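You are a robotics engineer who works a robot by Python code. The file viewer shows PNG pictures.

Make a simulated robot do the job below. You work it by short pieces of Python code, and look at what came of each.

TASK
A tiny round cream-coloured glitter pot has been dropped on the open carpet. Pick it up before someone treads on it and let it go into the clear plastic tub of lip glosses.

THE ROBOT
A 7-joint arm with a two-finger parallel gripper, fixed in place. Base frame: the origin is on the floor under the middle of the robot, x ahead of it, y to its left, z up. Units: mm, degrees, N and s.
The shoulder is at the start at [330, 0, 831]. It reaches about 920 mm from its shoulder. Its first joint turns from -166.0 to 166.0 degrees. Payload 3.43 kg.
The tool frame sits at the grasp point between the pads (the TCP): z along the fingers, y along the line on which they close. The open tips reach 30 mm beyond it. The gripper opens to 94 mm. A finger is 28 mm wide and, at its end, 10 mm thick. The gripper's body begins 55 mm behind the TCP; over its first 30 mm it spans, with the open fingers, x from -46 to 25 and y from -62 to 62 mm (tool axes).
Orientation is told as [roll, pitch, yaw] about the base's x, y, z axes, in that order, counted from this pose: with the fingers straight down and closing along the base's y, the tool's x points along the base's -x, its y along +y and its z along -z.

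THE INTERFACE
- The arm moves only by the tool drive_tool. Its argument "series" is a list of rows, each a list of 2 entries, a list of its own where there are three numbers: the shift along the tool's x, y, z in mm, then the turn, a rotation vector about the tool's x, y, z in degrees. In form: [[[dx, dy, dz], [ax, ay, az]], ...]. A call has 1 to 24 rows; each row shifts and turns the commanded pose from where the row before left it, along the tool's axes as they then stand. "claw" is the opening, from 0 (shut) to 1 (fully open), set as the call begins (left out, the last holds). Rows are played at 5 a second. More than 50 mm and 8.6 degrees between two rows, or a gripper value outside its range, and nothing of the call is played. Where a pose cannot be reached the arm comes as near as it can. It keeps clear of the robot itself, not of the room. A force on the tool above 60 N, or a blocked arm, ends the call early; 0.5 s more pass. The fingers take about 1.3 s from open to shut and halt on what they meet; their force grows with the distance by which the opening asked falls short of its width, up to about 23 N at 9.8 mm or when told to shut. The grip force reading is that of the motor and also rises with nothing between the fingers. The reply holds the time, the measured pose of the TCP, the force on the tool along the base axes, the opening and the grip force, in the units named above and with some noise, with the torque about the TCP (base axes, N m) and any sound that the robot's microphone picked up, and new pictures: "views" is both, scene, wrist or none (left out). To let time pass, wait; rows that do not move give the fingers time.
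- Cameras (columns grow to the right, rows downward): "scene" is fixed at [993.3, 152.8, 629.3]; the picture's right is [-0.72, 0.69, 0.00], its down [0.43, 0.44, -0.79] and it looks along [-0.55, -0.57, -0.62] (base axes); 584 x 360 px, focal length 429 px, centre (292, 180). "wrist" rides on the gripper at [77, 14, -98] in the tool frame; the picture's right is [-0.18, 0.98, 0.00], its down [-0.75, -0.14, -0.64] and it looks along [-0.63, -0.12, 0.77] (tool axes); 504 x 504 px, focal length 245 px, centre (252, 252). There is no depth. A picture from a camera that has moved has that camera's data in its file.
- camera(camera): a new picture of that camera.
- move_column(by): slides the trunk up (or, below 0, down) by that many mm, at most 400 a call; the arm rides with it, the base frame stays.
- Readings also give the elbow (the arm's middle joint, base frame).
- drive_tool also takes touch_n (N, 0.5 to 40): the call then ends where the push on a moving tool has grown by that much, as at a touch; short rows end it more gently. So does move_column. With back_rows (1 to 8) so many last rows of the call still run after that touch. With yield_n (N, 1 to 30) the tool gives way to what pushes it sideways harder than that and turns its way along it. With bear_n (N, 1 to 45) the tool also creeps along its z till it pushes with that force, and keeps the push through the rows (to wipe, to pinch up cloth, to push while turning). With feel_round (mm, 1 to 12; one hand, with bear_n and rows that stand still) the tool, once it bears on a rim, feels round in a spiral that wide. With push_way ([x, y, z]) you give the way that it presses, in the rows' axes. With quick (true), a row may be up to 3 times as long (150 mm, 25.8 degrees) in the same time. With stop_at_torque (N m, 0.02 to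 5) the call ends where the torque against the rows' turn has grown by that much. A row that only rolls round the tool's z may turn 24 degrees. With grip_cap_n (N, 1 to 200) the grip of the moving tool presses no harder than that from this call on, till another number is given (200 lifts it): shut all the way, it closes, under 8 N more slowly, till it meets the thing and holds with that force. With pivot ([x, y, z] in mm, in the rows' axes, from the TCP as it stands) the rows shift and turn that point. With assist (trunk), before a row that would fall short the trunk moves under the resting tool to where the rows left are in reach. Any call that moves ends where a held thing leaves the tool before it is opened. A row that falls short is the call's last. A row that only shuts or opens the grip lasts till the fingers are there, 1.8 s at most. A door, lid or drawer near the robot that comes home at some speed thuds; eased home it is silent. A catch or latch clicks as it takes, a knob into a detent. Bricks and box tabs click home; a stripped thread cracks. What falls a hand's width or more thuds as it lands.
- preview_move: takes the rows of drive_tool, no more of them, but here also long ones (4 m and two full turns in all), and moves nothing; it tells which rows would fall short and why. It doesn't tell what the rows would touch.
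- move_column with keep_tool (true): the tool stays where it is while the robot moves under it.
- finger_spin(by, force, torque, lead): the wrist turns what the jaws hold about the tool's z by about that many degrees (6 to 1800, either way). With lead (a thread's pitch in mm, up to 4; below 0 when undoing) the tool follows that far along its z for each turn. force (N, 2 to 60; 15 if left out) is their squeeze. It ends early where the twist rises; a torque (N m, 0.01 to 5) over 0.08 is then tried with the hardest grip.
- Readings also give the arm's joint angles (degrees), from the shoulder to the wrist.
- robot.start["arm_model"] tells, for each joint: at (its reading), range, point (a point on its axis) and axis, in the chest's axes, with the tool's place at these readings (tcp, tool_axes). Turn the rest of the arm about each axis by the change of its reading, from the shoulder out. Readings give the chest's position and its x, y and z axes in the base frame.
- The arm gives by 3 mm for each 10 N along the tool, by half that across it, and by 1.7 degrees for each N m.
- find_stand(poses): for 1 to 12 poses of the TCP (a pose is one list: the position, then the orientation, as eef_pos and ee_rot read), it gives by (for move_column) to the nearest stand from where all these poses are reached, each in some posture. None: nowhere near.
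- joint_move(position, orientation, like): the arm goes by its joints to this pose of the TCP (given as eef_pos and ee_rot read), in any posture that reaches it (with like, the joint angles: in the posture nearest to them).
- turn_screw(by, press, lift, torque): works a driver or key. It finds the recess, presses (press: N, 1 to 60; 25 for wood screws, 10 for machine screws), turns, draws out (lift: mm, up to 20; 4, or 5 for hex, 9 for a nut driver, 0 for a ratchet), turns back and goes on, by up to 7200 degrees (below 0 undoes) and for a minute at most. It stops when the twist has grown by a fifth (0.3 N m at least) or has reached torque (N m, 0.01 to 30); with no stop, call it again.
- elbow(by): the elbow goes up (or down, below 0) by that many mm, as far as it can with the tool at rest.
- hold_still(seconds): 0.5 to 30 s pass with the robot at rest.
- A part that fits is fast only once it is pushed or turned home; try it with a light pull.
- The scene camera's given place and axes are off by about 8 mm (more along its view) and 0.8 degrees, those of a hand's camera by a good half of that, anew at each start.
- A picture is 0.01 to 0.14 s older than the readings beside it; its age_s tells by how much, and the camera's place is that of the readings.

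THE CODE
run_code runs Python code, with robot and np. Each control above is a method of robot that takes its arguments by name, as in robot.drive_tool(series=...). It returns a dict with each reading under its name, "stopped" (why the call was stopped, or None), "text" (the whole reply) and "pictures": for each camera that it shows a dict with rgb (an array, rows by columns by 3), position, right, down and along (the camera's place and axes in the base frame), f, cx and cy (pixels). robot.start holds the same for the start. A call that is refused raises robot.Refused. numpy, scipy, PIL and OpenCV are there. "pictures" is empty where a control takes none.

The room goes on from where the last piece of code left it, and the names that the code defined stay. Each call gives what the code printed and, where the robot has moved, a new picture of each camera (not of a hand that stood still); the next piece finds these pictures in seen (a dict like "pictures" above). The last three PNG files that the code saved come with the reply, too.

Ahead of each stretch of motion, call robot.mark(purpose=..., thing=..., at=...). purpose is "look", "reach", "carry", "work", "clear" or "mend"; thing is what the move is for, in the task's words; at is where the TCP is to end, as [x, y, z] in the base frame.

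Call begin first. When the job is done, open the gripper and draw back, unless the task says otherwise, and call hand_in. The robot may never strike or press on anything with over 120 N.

Request:
begin()

```text
The code runs in /workdir/runs/start0.
time_s: 0.0
eef_pos: [452.0, -194.7, 355.4]
ee_rot: [0.0, 0.0, 0.1]
wrist_force: [0.4, -0.2, 0.4]
moment: [-0.02, 0.0, -0.01]
grip_width: 94.2
gripper_force: 0.0
joint angles: [20.1, -24.4, 15.0, 134.5, 6.6, -110.7, -31.5]
elbow: [212.2, 33.0, 479.7]
trunk travel left (down, up): [-26.0, 584.0]
chest position: [331.1, 0.7, 830.4]
chest axes: [[1.0, 0.0002, -0.0001], [-0.0002, 1.0, 0.0], [0.0001, 0.0, 1.0]]
at 0 s; pictures: scene, wrist
```

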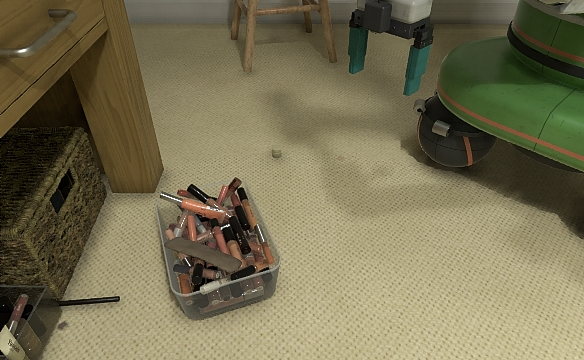

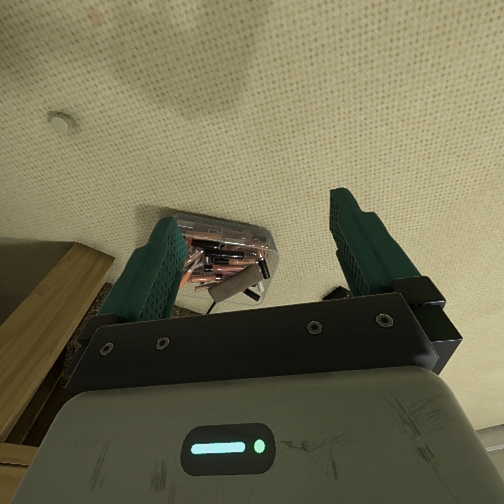

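```python
from PIL import Image
import cv2
S=robot.start
print({k:v for k,v in S.items() if k not in('pictures',)})
P=S['pictures']
for k,p in P.items():
    print(k,{a:b for a,b in p.items() if a!='rgb'})
def crop(p,box,sc,name):
    im=Image.fromarray(np.array(p['rgb']).astype(np.uint8)).crop(box)
    im=im.resize((im.width*sc,im.height*sc),Image.BICUBIC); im.save(name)
crop(P['scene'],(256,133,296,173),20,'a.png')
crop(P['wrist'],(36,98,86,148),16,'b.png')
crop(P['scene'],(140,160,300,330),6,'c.png')
```

```text
{'stopped': None, 'text': 'time_s: 0.0\neef_pos: [452.0, -194.7, 355.4]\nee_rot: [0.0, 0.0, 0.1]\nwrist_force: [0.4, -0.2, 0.4]\nmoment: [-0.02, 0.0, -0.01]\ngrip_width: 94.2\ngripper_force: 0.0\njoint angles: [20.1, -24.4, 15.0, 134.5, 6.6, -110.7, -31.5]\nelbow: [212.2, 33.0, 479.7]\ntrunk travel left (down, up): [-26.0, 584.0]\nchest position: [331.1, 0.7, 830.4]\nchest axes: [[1.0, 0.0002, -0.0001], [-0.0002, 1.0, 0.0], [0.0001, 0.0, 1.0]]', 'time_s': 0.0, 'eef_pos': [452.0, -194.7, 355.4], 'ee_rot': [0.0, 0.0, 0.1], 'wrist_force': [0.4, -0.2, 0.4], 'moment': [-0.02, 0.0, -0.01], 'grip_width': 94.2, 'gripper_force': 0.0, 'joint angles': [20.1, -24.4, 15.0, 134.5, 6.6, -110.7, -31.5], 'elbow': [212.2, 33.0, 479.7], 'trunk travel left (down, up)': [-26.0, 584.0], 'chest position': [331.1, 0.7, 830.4], 'chest axes': [[1.0, 0.0002, -0.0001], [-0.0002, 1.0, 0.0], [0.0001, 0.0, 1.0]], 'arm_model': {'at': [20.11, -24.38, 15.02, 134.49, 6.57, -110.72, -31.52], 'range': [[-164.0, 164.0], [-66.0, 124.0], [-147.0, 147.0], [2.0, 147.0], [-164.0, 164.0], [-115.0, 115.0], [-172.0, 172.0]], 'point': [[-0.1, 0.0, 100.2], [-0.1, 0.0, 0.2], [-43.2, 15.8, -101.1], [-116.2, 32.2, -352.7], [-23.2, -29.8, -350.2], [121.4, -194.3, -271.1], [121.4, -194.3, -341.1]], 'axis': [[0.0001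, 0.0, -1.0], [-0.3438, -0.9391, 0.0], [-0.3875, 0.1419, -0.9109], [-0.5536, -0.8259, 0.1069], [0.7974, -0.4887, 0.354], [-0.5225, -0.8526, -0.0001], [0.0001, 0.0001, -1.0]], 'slides': [False, False, False, False, False, False, False], 'tcp': [121.4, -194.3, -476.1], 'tool_axes': [[-1.0, -0.0003, -0.0001], [-0.0003, 1.0, 0.0001], [0.0001, 0.0001, -1.0]]}}
scene {'position': array([993.3, 152.8, 629.3]), 'right': array([-0.7202,  0.6938,  0.    ]), 'down': array([ 0.427 ,  0.4433, -0.7881]), 'along': array([-0.5468, -0.5676, -0.6155]), 'f': 429.1, 'cx': 292.0, 'cy': 180.0, 'age_s': 0.024}
wrist {'position': array([ 375.1, -179. ,  451.4]), 'right': array([ 1.847e-01,  9.828e-01, -2.000e-04]), 'down': array([ 0.7528, -0.1413,  0.6429]), 'along': array([ 0.6318, -0.1189, -0.7659]), 'f': 244.7, 'cx': 252.0, 'cy': 252.0, 'age_s': 0.047}
at 0 s; pictures: a.png, b.png, c.png
```

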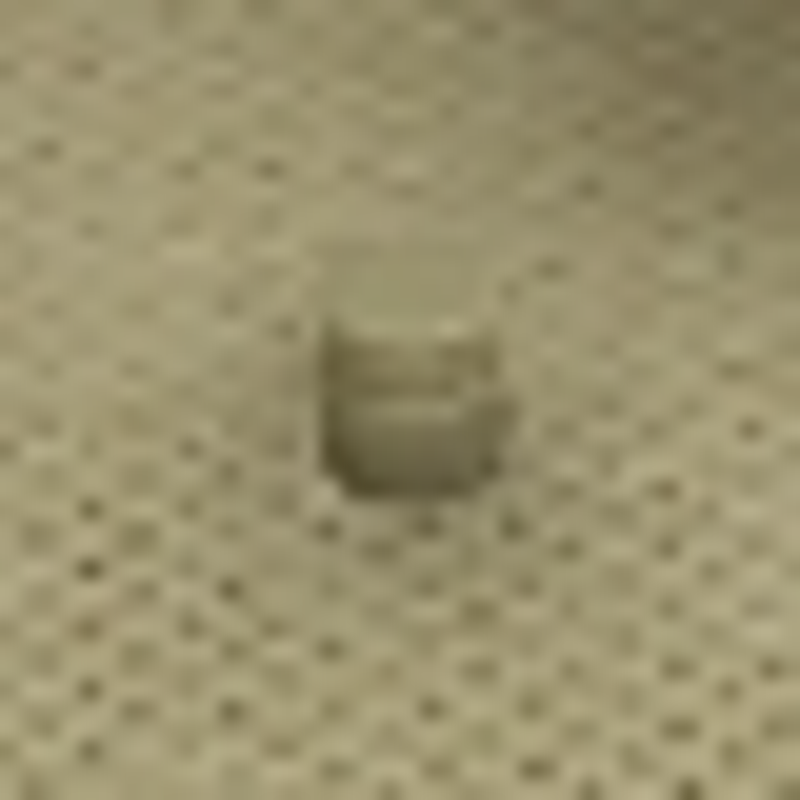

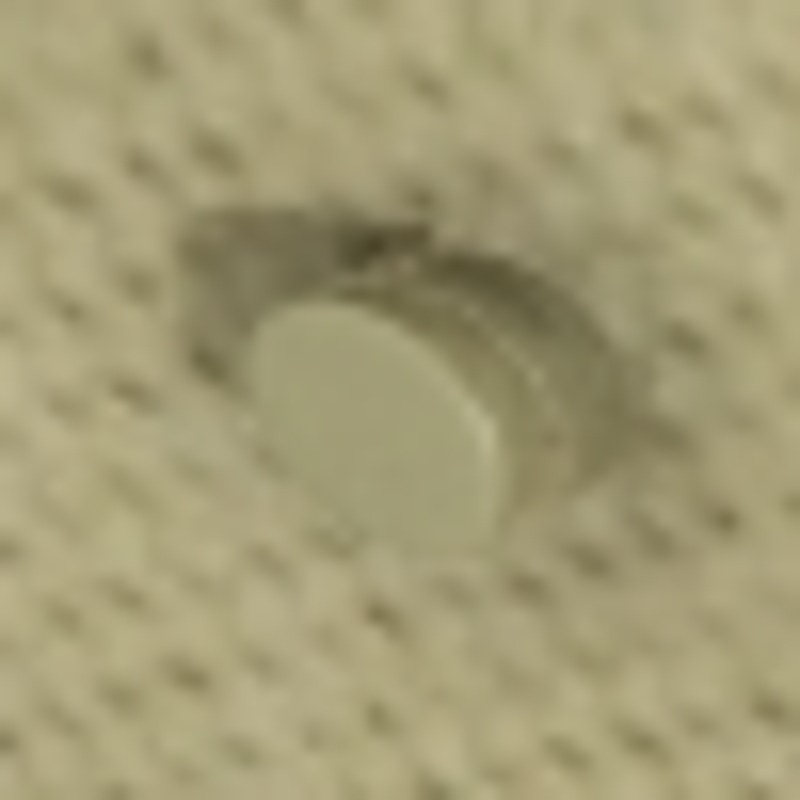

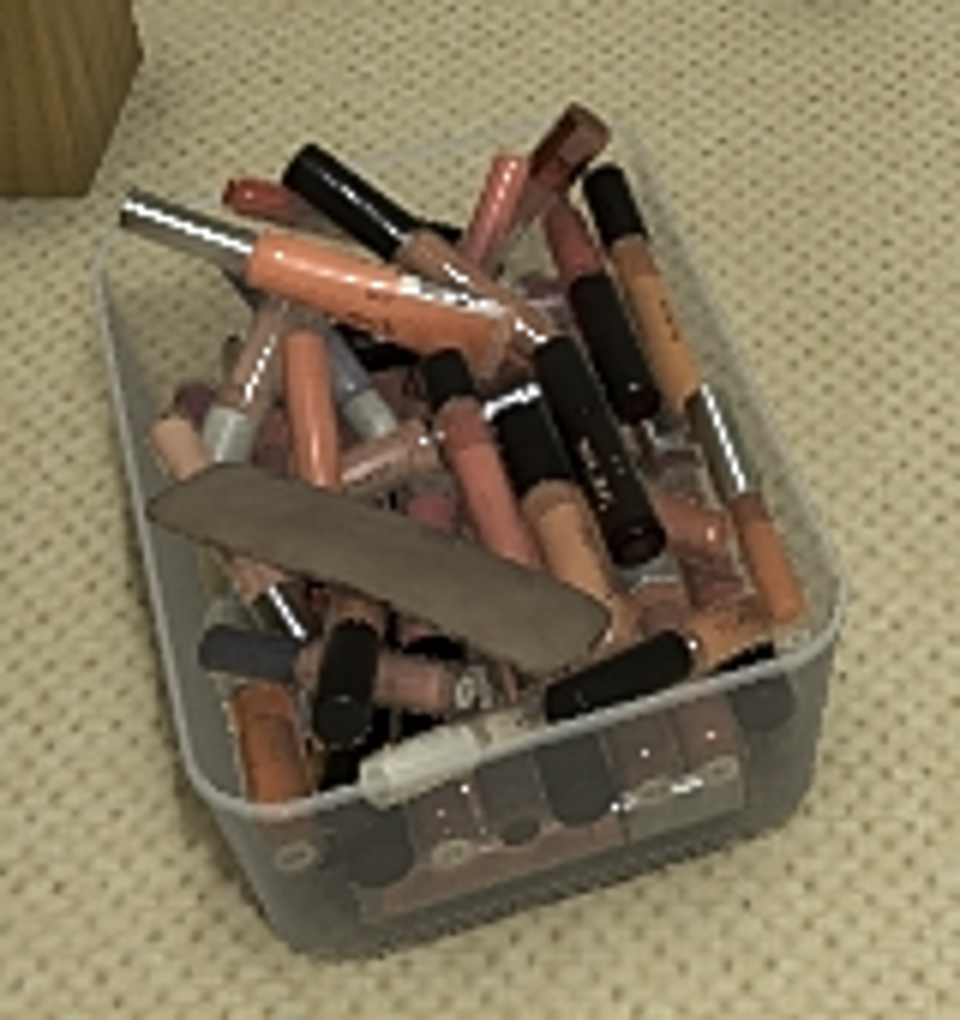

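```python
def ray(p,u,v):
    d=np.array(p['along'])+np.array(p['right'])*(u-p['cx'])/p['f']+np.array(p['down'])*(v-p['cy'])/p['f']
    return np.array(p['position'],float),d/np.linalg.norm(d)
def onz(p,u,v,z):
    o,d=ray(p,u,v); return o+d*(z-o[2])/d[2]
def tri(obs):
    A=np.zeros((3,3));b=np.zeros(3)
    rs=[ray(*o) for o in obs]
    for o,d in rs:
        M=np.eye(3)-np.outer(d,d);A+=M;b+=M@o
    x=np.linalg.solve(A,b)
    return x,[np.linalg.norm(np.cross(x-o,d)) for o,d in rs]
def proj(p,X):
    q=np.array(X,float)-p['position']; z=q@p['along']
    return np.stack([p['cx']+p['f']*(q@p['right'])/z,p['cy']+p['f']*(q@p['down'])/z],-1)
np.set_printoptions(precision=1,suppress=True)
sc,wr=P['scene'],P['wrist']
print(tri([(sc,256+408/20,133+290/20),(wr,36+375/16,98+425/16)]))
for z in (0,10,20,30): print(z,onz(sc,256+408/20,133+290/20,z),onz(wr,36+375/16,98+425/16,z))
print(onz(sc,256+410/20,133+497/20,0))
print(np.linalg.norm(onz(sc,256+320/20,133+400/20,10)-onz(sc,256+505/20,133+400/20,10)))
crop(wr,(150,195,295,325),7,'b.png')
crop(sc,(0,0,584,360),2,'a.png')
```

```text
(array([ 413.2, -494.2,   43.1]), [np.float64(9.557691721179177), np.float64(9.55769172117906)])
0 [ 367.2 -556.4    0. ] [ 413.8 -514.8    0. ]
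10 [ 377.2 -545.2   10. ] [ 413.  -507.4   10. ]
20 [ 387.1 -533.9   20. ] [ 412.1 -499.9   20. ]
30 [ 397.1 -522.6   30. ] [ 411.2 -492.5   30. ]
[ 399.  -521.1    0. ]
23.59100066104906
at 0 s; pictures: b.png, a.png
```

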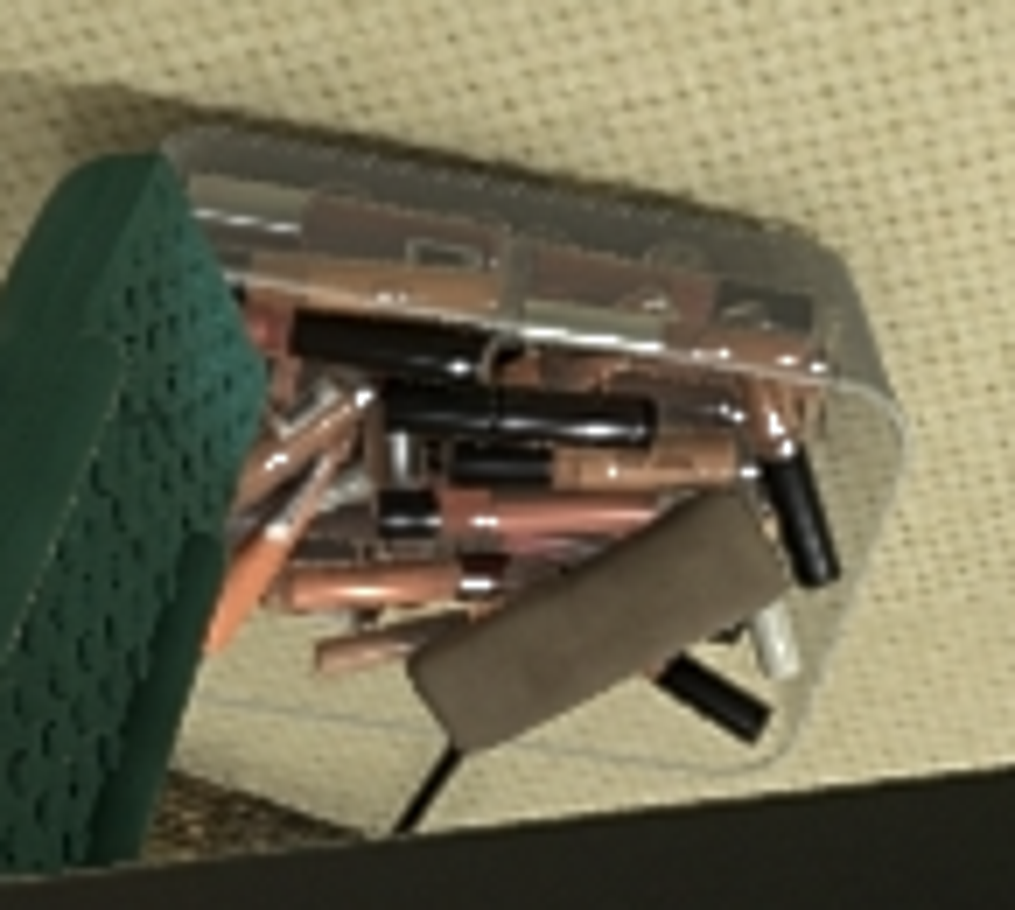

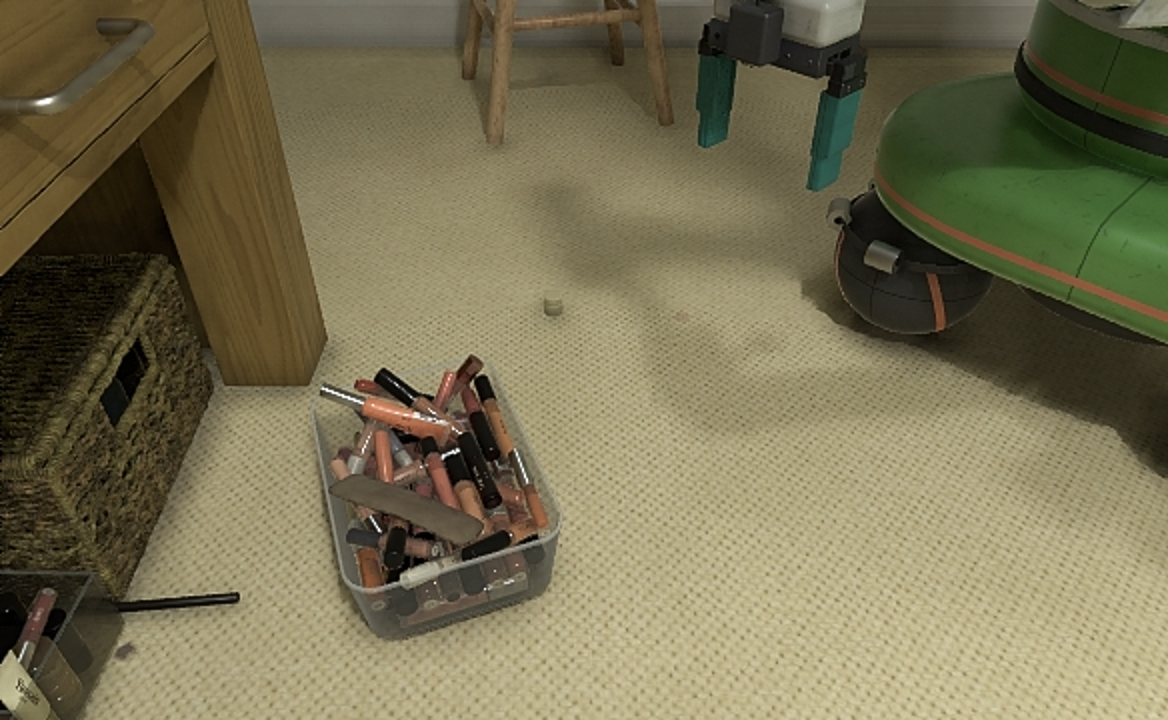

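```python
cs=lambda u,v:(sc,140+u/6,160+v/6)
cw=lambda u,v:(wr,150+u/7,195+v/7)
pairs={'buf1':((150,512),(465,750)),'buf2':((215,463),(410,665)),'buf3':((612,612),(735,488)),'buf4':((550,672),(795,572)),
'blk':((635,545),(650,420)),'blkcap':((550,700),(820,580)),'white':((368,785),(780,675)),'blk2':((340,720),(760,725)),'corner':((843,605),(895,405)),'corner2':((215,800),(770,765)),'pinkcap':((440,355),(382,512)),'peach':((160,425),(317,660))}
for k,(a,b) in pairs.items(): print(k,tri([cs(*a),cw(*b)]))
for z in (80,100):
    print(z,[onz(*cs(*a),z) for a in [(100,255),(610,115),(843,605),(215,800)]])
print([onz(*cs(*a),0) for a in [(320,955),(800,810)]],[onz(*cw(*a),0) for a in [(190,125),(820,240)]])
print('desk leg',[onz(sc,u,v,0) for u,v in [(112,193),(154,193),(163,170)]],onz(wr,77,243,0),onz(wr,115,257,0))
print('stool',onz(sc,247,72,0),onz(sc,333,62,0),'wheel',onz(sc,455,160,0))
print('tips',proj(sc,[452,-194.7-52,325.4])*2,proj(sc,[452,-194.7+52,325.4])*2)
print(robot.find_stand(poses=[[410,-500,35,0,0,0],[740,-260,140,0,0,0]]))
for yaw in (-90,-60,-30,0,30,60):
    print(yaw,robot.find_stand(poses=[[410,-500,35,0,0,yaw]])['text'])
```

```text
buf1 (array([ 800.3, -345.7,  101.2]), [np.float64(5.984467530191163), np.float64(5.98446753019119)])
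buf2 (array([ 772.1, -358.9,   88.8]), [np.float64(7.955486140713353), np.float64(7.955486140713399)])
buf3 (array([ 719.9, -242.6,   81.6]), [np.float64(6.612459471144633), np.float64(6.6124594711446845)])
buf4 (array([ 749.4, -230. ,   91. ]), [np.float64(7.299109428240012), np.float64(7.299109428240068)])
blk (array([ 695.6, -263.4,   73.9]), [np.float64(6.568575747511964), np.float64(6.5685757475118605)])
blkcap (array([ 754.8, -223.1,   90.3]), [np.float64(7.239138835383503), np.float64(7.2391388353835096)])
white (array([ 802.8, -241.4,   82.7]), [np.float64(5.151201626556115), np.float64(5.151201626556134)])
blk2 (array([ 803.2, -248.6,  102.3]), [np.float64(5.364413660210091), np.float64(5.3644136602101415)])
corner (array([ 681.4, -190.9,   98. ]), [np.float64(5.439708714261463), np.float64(5.439708714261404)])
corner2 (array([ 836.8, -252.5,   94.1]), [np.float64(7.877352881580915), np.float64(7.8773528815809035)])
pinkcap (array([ 701. , -345.4,   93.9]), [np.float64(8.672952297706201), np.float64(8.67295229770628)])
peach (array([ 772.4, -391.6,   81. ]), [np.float64(7.768197794279609), np.float64(7.7681977942796205)])
80 [array([ 744.7, -485.4,   80. ]), array([ 578.9, -428.6,   80. ]), array([ 671.9, -208.6,   80. ]), array([ 833.9, -272.9,   80. ])]
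100 [array([ 753.7, -462.2,  100. ]), array([ 594. , -407.4,  100. ]), array([ 683.6, -195.5,  100. ]), array([ 839.7, -257.4,  100. ])]
[array([ 818. , -268.6,    0. ]), array([ 688. , -211.8,    0. ])] [array([ 611.5, -385.3,    0. ]), array([ 688.6, -203.6,    0. ])]
desk leg [array([ 765.2, -679.1,    0. ]), array([ 695.8, -612.2,    0. ]), array([ 634.7, -676.1,    0. ])] [ 645.  -645.9   -0. ] [ 701.2 -582.     0. ]
stool [ 120.2 -981.6    0. ] [-163.5 -830.7    0. ] wheel [  79.7 -200.3    0. ]
tips [720.2 156. ] [827.7 198.3]
{'stopped': None, 'text': 'by: None', 'by': None, 'pictures': {}}
-90 by: None
-60 by: None
-30 by: None
0 by: None
30 by: None
60 by: None
at 0 s; pictures: scene, wrist
```

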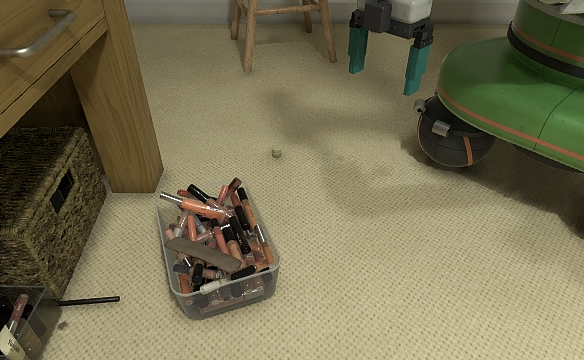

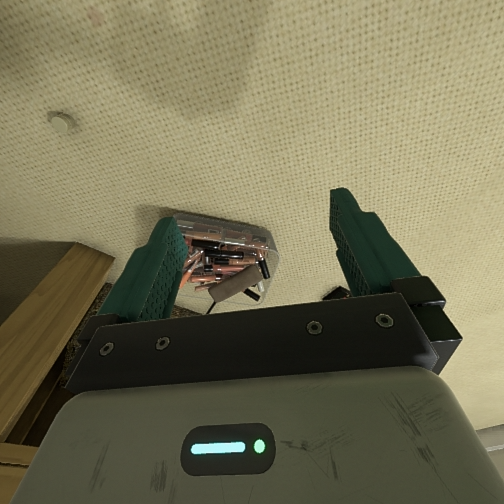

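```python
from scipy.spatial.transform import Rotation as Rot
from scipy.optimize import least_squares
M=S['arm_model']
R0=np.diag([-1.,1,-1])
def R_of(rpy): return Rot.from_euler('xyz',rpy,degrees=True).as_matrix()@R0
def rpy_of(R): return Rot.from_matrix(R@R0.T).as_euler('xyz',degrees=True)
def fk(q,chest=np.array(S['chest position'])):
    R=np.eye(3);t=np.zeros(3);pts=[]
    for i in range(7):
        a=np.array(M['axis'][i]);a=a/np.linalg.norm(a);p=np.array(M['point'][i])
        pts.append(R@p+t+chest)
        Ri=Rot.from_rotvec(a*np.radians(q[i]-M['at'][i])).as_matrix()
        t=R@(p-Ri@p)+t;R=R@Ri
    return R@np.array(M['tcp'])+t+chest,R@np.array(M['tool_axes']).T,pts
for q4 in (2,5,10,15,20,25,30,40):
    q=list(M['at']);q[3]=q4
    x,R,pts=fk(q);print(q4,np.linalg.norm(pts[5]-pts[1]))
pot=np.array([411,-499,11.])
rad=pot[:2]-[331,0.7];az=np.degrees(np.arctan2(rad[1],rad[0]));print(az,np.linalg.norm(rad),np.linalg.norm(pot-[331,.7,804.4]))
def Rlean(az,lean,roll=0):
    return Rot.from_euler('z',az,degrees=True).as_matrix()@Rot.from_euler('y',-lean,degrees=True).as_matrix()@R0@Rot.from_euler('z',roll,degrees=True).as_matrix()
for lean in (10,15,20,25,30,35,40):
    for back in (15,20,25,30):
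        R=Rlean(az,lean);p=pot-R[:,2]*back
        print(lean,back,p,rpy_of(R),robot.find_stand(poses=[list(map(float,p))+list(map(float,rpy_of(R)))])['text'])
```

```text
2 704.360860944841
5 705.965104585155
10 707.5758079643535
15 707.855193357636
20 706.8027104601895
25 704.420432497981
30 700.7130537309592
40 689.3548394880402
-80.90435684033166 506.06332607688535 941.0545414586765
10 15 [ 410.6 -496.4   25.8] [  0.  -10.  -80.9] by: None
10 20 [ 410.5 -495.6   30.7] [  0.  -10.  -80.9] by: None
10 25 [ 410.3 -494.7   35.6] [  0.  -10.  -80.9] by: None
10 30 [ 410.2 -493.9   40.5] [  0.  -10.  -80.9] by: None
15 15 [ 410.4 -495.2   25.5] [ -0.  -15.  -80.9] by: None
15 20 [ 410.2 -493.9   30.3] [ -0.  -15.  -80.9] by: None
15 25 [ 410.  -492.6   35.1] [ -0.  -15.  -80.9] by: None
15 30 [ 409.8 -491.3   40. ] [ -0.  -15.  -80.9] by: None
20 15 [ 410.2 -493.9   25.1] [  0.  -20.  -80.9] by: None
20 20 [ 409.9 -492.2   29.8] [  0.  -20.  -80.9] by: None
20 25 [ 409.6 -490.6   34.5] [  0.  -20.  -80.9] by: None
20 30 [ 409.4 -488.9   39.2] [  0.  -20.  -80.9] by: None
25 15 [ 410.  -492.7   24.6] [  0.  -25.  -80.9] by: None
25 20 [ 409.7 -490.7   29.1] [  0.  -25.  -80.9] by: None
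25 25 [ 409.3 -488.6   33.7] [  0.  -25.  -80.9] by: None
25 30 [ 409.  -486.5   38.2] [  0.  -25.  -80.9] by: None
30 15 [ 409.8 -491.6   24. ] [  0.  -30.  -80.9] by: None
30 20 [ 409.4 -489.1   28.3] [  0.  -30.  -80.9] by: None
30 25 [ 409.  -486.7   32.7] [  0.  -30.  -80.9] by: None
30 30 [ 408.6 -484.2   37. ] [  0.  -30.  -80.9] by: None
35 15 [ 409.6 -490.5   23.3] [  0.  -35.  -80.9] by: None
35 20 [ 409.2 -487.7   27.4] [  0.  -35.  -80.9] by: None
35 25 [ 408.7 -484.8   31.5] [  0.  -35.  -80.9] by: None
35 30 [ 408.3 -482.    35.6] [  0.  -35.  -80.9] by: None
40 15 [ 409.5 -489.5   22.5] [  0.  -40.  -80.9] by: None
40 20 [ 409.  -486.3   26.3] [  0.  -40.  -80.9] by: None
40 25 [ 408.5 -483.1   30.2] [  0.  -40.  -80.9] by: None
40 30 [ 408. -480.   34.] [  0.  -40.  -80.9] by: None
at 0 s; pictures: scene, wrist
```

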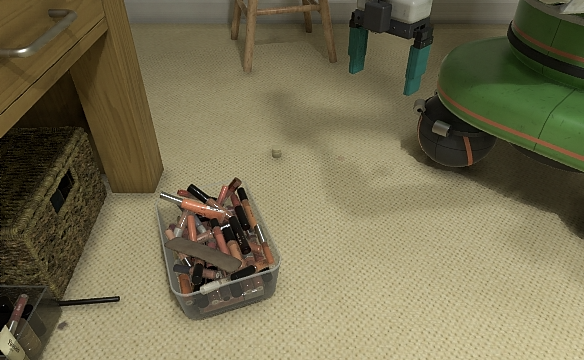

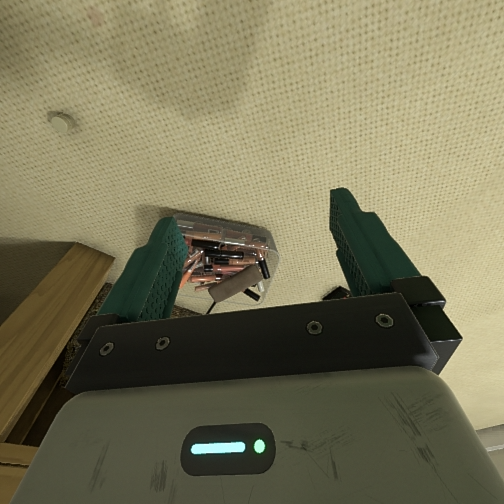

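```python
def fs(p,R): return robot.find_stand(poses=[list(map(float,p))+list(map(float,rpy_of(R)))])['by']
for lean in (0,15,25,32,40):
    R=Rlean(az,lean)
    out=[]
    for back in (30,33,36,40,45,50,60,80,100):
        out.append((back,fs(pot-R[:,2]*back,R)))
    print(lean,out)
def rel(p0,Ra,p1,Rb):
    return [list(map(float,Ra.T@(np.array(p1)-p0))),list(map(float,Rot.from_matrix(Ra.T@Rb).as_rotvec(degrees=True)))]
p0=np.array(S['eef_pos']);Ra=R_of(S['ee_rot'])
for back in (25,40,55,70):
    R=Rlean(az,32)
    print(back,robot.preview_move(series=[rel(p0,Ra,pot-R[:,2]*back,R)])['text'])
lid=[(255,370),(265,325),(310,298),(380,315),(450,370),(495,440),(500,500),(470,545),(410,550),(330,510),(270,440)]
for z in (20,):
    L=np.array([onz(wr,36+u/16,98+v/16,z) for u,v in lid]);print(L)
```

```text
0 [(30, None), (33, None), (36, None), (40, None), (45, None), (50, None), (60, None), (80, None), (100, None)]
15 [(30, None), (33, None), (36, None), (40, None), (45, None), (50, None), (60, None), (80, None), (100, 0.0)]
25 [(30, None), (33, None), (36, None), (40, None), (45, None), (50, None), (60, None), (80, 0.0), (100, 0.0)]
32 [(30, None), (33, None), (36, None), (40, None), (45, None), (50, None), (60, None), (80, 0.0), (100, 0.0)]
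40 [(30, None), (33, None), (36, None), (40, None), (45, None), (50, None), (60, None), (80, None), (100, 0.0)]
25 would fall short: row 1 (row 1: the arm is stretched; short by 32.0 mm and 6.0 degrees; no clear posture reaches the last pose from here; with assist the robot looks for a place from which the rows are in reach)
40 would fall short: row 1 (row 1: the arm is stretched; short by 17.0 mm and 3.0 degrees; no clear posture reaches the last pose from here; with assist the robot looks for a place from which the rows are in reach)
55 would fall short: row 1 (row 1: the arm is stretched; short by 5.0 mm and 1.0 degrees; no clear posture reaches the last pose from here; with assist the robot looks for a place from which the rows are in reach)
70 every row is in reach
[[ 405.5 -508.2   20. ]
 [ 402.1 -504.5   20. ]
 [ 400.8 -498.5   20. ]
 [ 403.4 -492.7   20. ]
 [ 409.1 -489.2   20. ]
 [ 415.5 -489.    20. ]
 [ 420.6 -492.2   20. ]
 [ 423.8 -498.    20. ]
 [ 423.1 -504.3   20. ]
 [ 418.2 -509.7   20. ]
 [ 411.4 -511.2   20. ]]
at 0 s; pictures: scene, wrist
```

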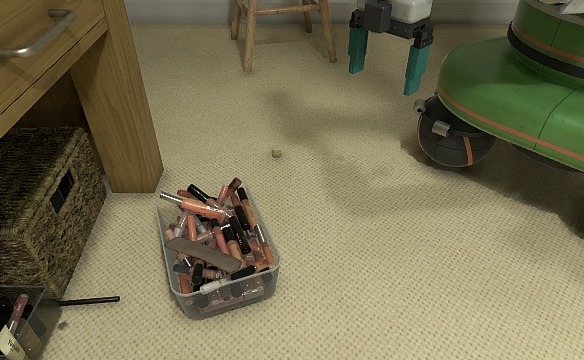

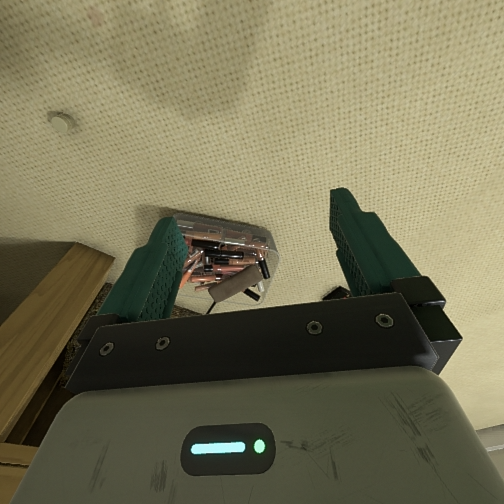

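```python
Rg=Rlean(az,32)
robot.mark(purpose="reach",thing="glitter pot",at=[float(v) for v in pot-Rg[:,2]*30])
r=robot.move_column(by=-26)
print(r['text'])
p0=np.array(r['eef_pos']);Ra=R_of(r['ee_rot'])
for back in (15,20,25,30,35,40):
    pre=pot-Rg[:,2]*150
    print(back,robot.preview_move(series=[rel(p0,Ra,pre,Rg),rel(pre,Rg,pot-Rg[:,2]*back,Rg)])['text'])
```

```text
time_s: 1.0
eef_pos: [451.3, -195.2, 329.8]
ee_rot: [0.0, 0.0, 0.1]
wrist_force: [-0.2, 0.9, -0.1]
moment: [0.01, 0.04, 0.0]
grip_width: 94.2
gripper_force: 0.0
joint angles: [20.0, -24.4, 15.1, 134.6, 6.6, -110.9, -31.5]
elbow: [213.4, 32.6, 450.6]
trunk travel left (down, up): [0.0, 610.0]
chest position: [330.4, 0.1, 805.3]
chest axes: [[1.0, 0.0, -0.0001], [0.0, 1.0, 0.0], [0.0001, 0.0, 1.0]]
15 would fall short: row 2 (row 2: the arm is stretched; short by 19.0 mm and 0.0 degrees; no clear posture reaches the last pose from here; with assist the robot looks for a place from which the rows are in reach)
20 would fall short: row 2 (row 2: the arm is stretched; short by 15.0 mm and 0.0 degrees; no clear posture reaches the last pose from here; with assist the robot looks for a place from which the rows are in reach)
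25 would fall short: row 2 (row 2: the arm is stretched; short by 9.0 mm and 0.0 degrees; no clear posture reaches the last pose from here; with assist the robot looks for a place from which the rows are in reach)
30 would fall short: row 2 (row 2: the arm is stretched; short by 5.0 mm and 0.0 degrees; no clear posture reaches the last pose from here; with assist the robot looks for a place from which the rows are in reach)
35 every row is in reach
40 every row is in reach
at 1 s; pictures: scene, wrist
```

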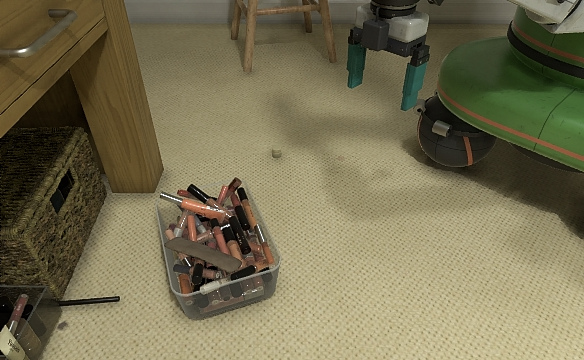

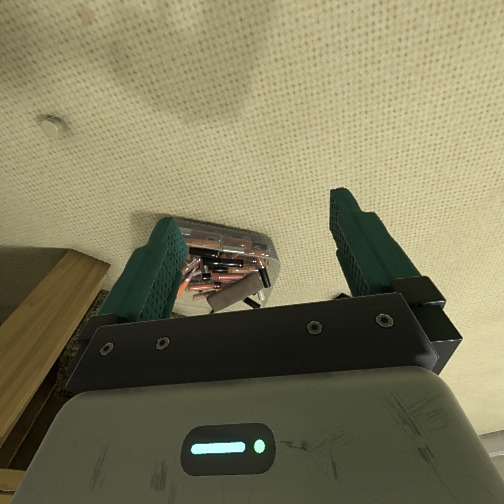

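```python
LOG=[]
def snap(r,n=6):
    d={'p':np.array(r['eef_pos']),'R':R_of(r['ee_rot']),'w':r['grip_width'],'q':r['joint angles']}
    for c in ('scene','wrist'):
        ps=[robot.camera(camera=c)['pictures'][c] for i in range(n)]
        p=dict(ps[-1]);p['rgb']=np.mean([np.array(x['rgb'],float) for x in ps],0)
        for k in('position','right','down','along'): p[k]=np.mean([x[k] for x in ps],0)
        d[c]=p
    LOG.append(d);return d
LOG.append({'p':np.array(S['eef_pos']),'R':R_of(S['ee_rot']),'w':94.2,'scene':sc,'wrist':wr})
d=snap(r)
def path(p0,Ra,wps,step=35,rstep=7):
    rows=[]
    for p1,Rb in wps:
        p1=np.array(p1,float)
        rv=Rot.from_matrix(Ra.T@Rb).as_rotvec()
        n=int(max(1,np.ceil(np.linalg.norm(p1-p0)/step),np.ceil(np.degrees(np.linalg.norm(rv))/rstep)))
        pp,Rp=p0,Ra
        for i in range(1,n+1):
            pn=p0+(p1-p0)*i/n;Rn=Ra@Rot.from_rotvec(rv*i/n).as_matrix()
            rows.append(rel(pp,Rp,pn,Rn));pp,Rp=pn,Rn
        p0,Ra=p1,Rb
    return rows
pre=pot-Rg[:,2]*125
rows=path(p0,Ra,[(pre,Rg)])
print(len(rows),pre,robot.preview_move(series=rows)['text'])
robot.mark(purpose="reach",thing="glitter pot",at=[float(v) for v in pre])
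r=robot.drive_tool(series=rows,claw=0.5)
cmd=(pre,Rg)
print(r['text'])
d=snap(r)
crop(d['wrist'],(0,0,504,504),2,'a.png')
```

```text
13 [ 400.5 -433.6  117. ] every row is in reach
time_s: 4.0
eef_pos: [399.0, -434.3, 116.9]
ee_rot: [-0.1, -31.9, -81.2]
wrist_force: [-0.2, 0.2, 0.2]
moment: [0.03, -0.01, 0.02]
grip_width: 46.6
gripper_force: 0.0
joint angles: [43.5, -1.8, 24.9, 70.5, -9.9, -38.0, 19.1]
elbow: [334.2, -27.8, 433.4]
joints allow a turn about the tool's z of: [150.0, -190.0]
trunk travel left (down, up): [0.0, 610.0]
chest position: [330.4, 0.1, 805.3]
chest axes: [[1.0, 0.0001, -0.0001], [-0.0001, 1.0, 0.0], [0.0001, 0.0, 1.0]]
at 4 s; pictures: scene, wrist, a.png
```

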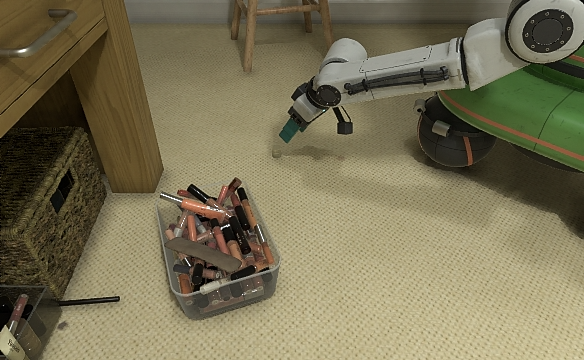

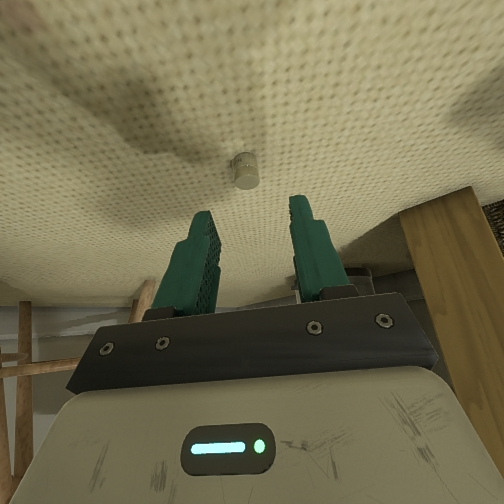

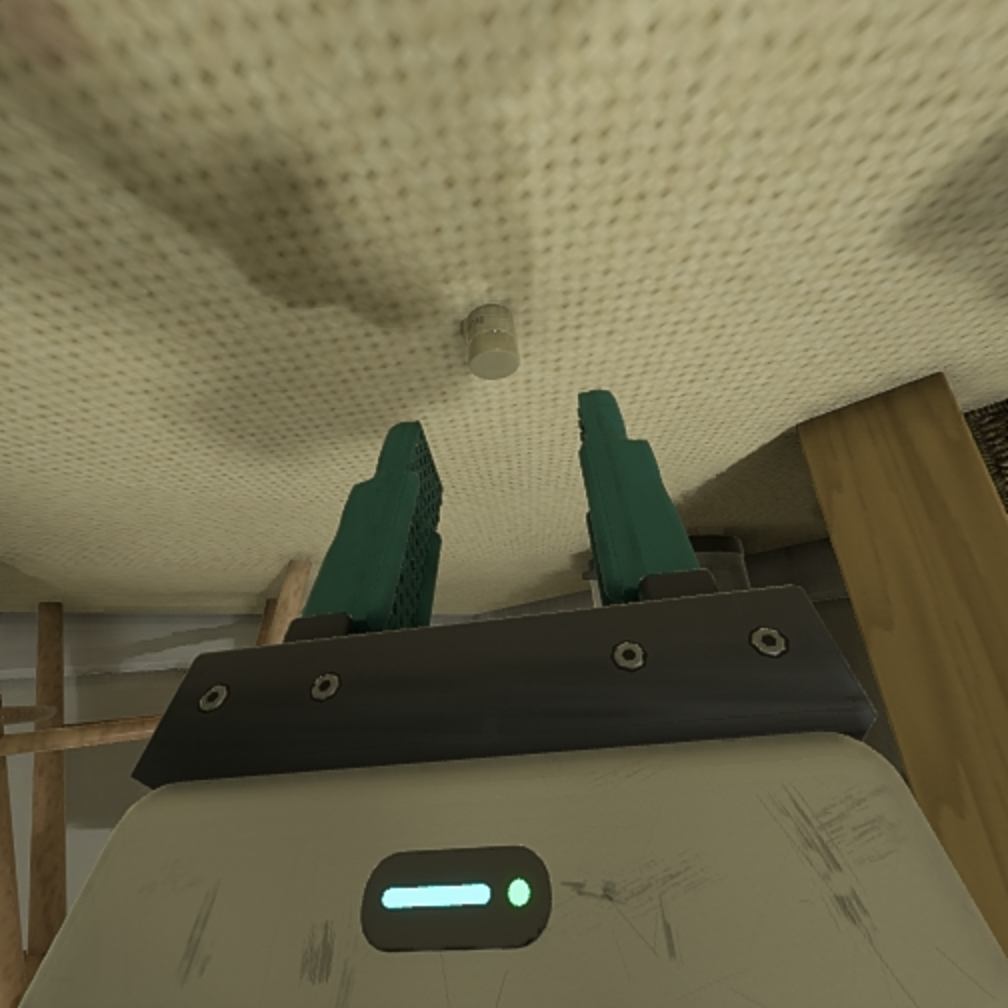

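```python
w2=LOG[2]['wrist'];w1=LOG[1]['wrist']
crop(w2,(220,145,270,195),16,'a.png')
crop(w1,(26,100,76,150),16,'b.png')
crop(LOG[2]['scene'],(255,85,365,170),9,'c.png')
d=LOG[2]
for x in (14,0,-14):
    for y in (-33.3,-23.3,23.3,33.3):
        print(x,y,proj(w2,d['p']+d['R']@[x,y,30])*2)
print(proj(w2,[411,-499,0]),proj(w2,[411,-499,22]))
```

```text
14 -33.3 [377.9 410.2]
14 -23.3 [410.9 404.5]
14 23.3 [572.3 376.9]
14 33.3 [608.6 370.6]
0 -33.3 [393.6 449.8]
0 -23.3 [424.7 444.8]
0 23.3 [576.8 420.3]
0 33.3 [610.9 414.8]
-14 -33.3 [407.5 485. ]
-14 -23.3 [437.1 480.5]
-14 23.3 [580.8 458.8]
-14 33.3 [613.  453.9]
[251.6 150. ] [254.  170.2]
at 4 s; pictures: a.png, b.png, c.png
```

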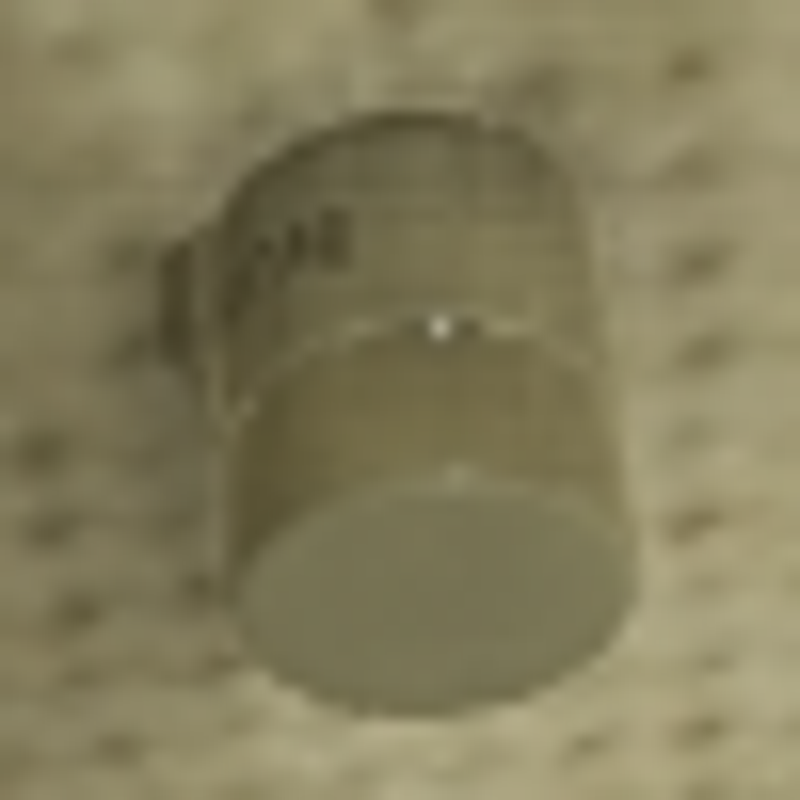

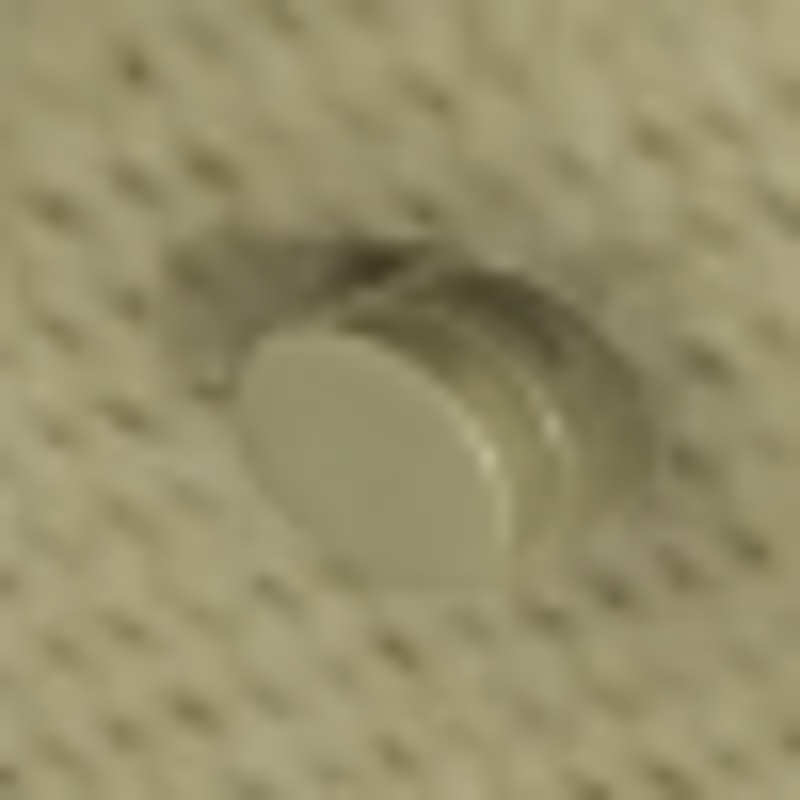

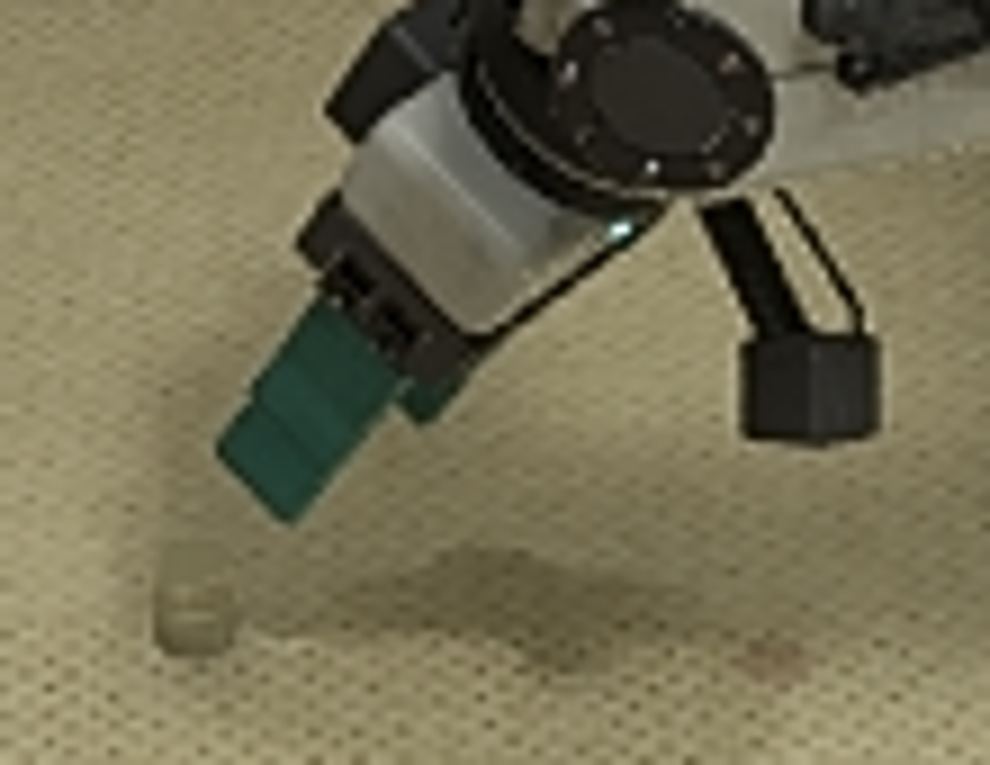

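```python
crop(w2,(170,180,340,280),6,'a.png')
crop(w1,(130,175,400,275),4,'b.png')
crop(LOG[1]['scene'],(335,30,435,120),10,'c.png')
```

```text
at 4 s; pictures: a.png, b.png, c.png
```

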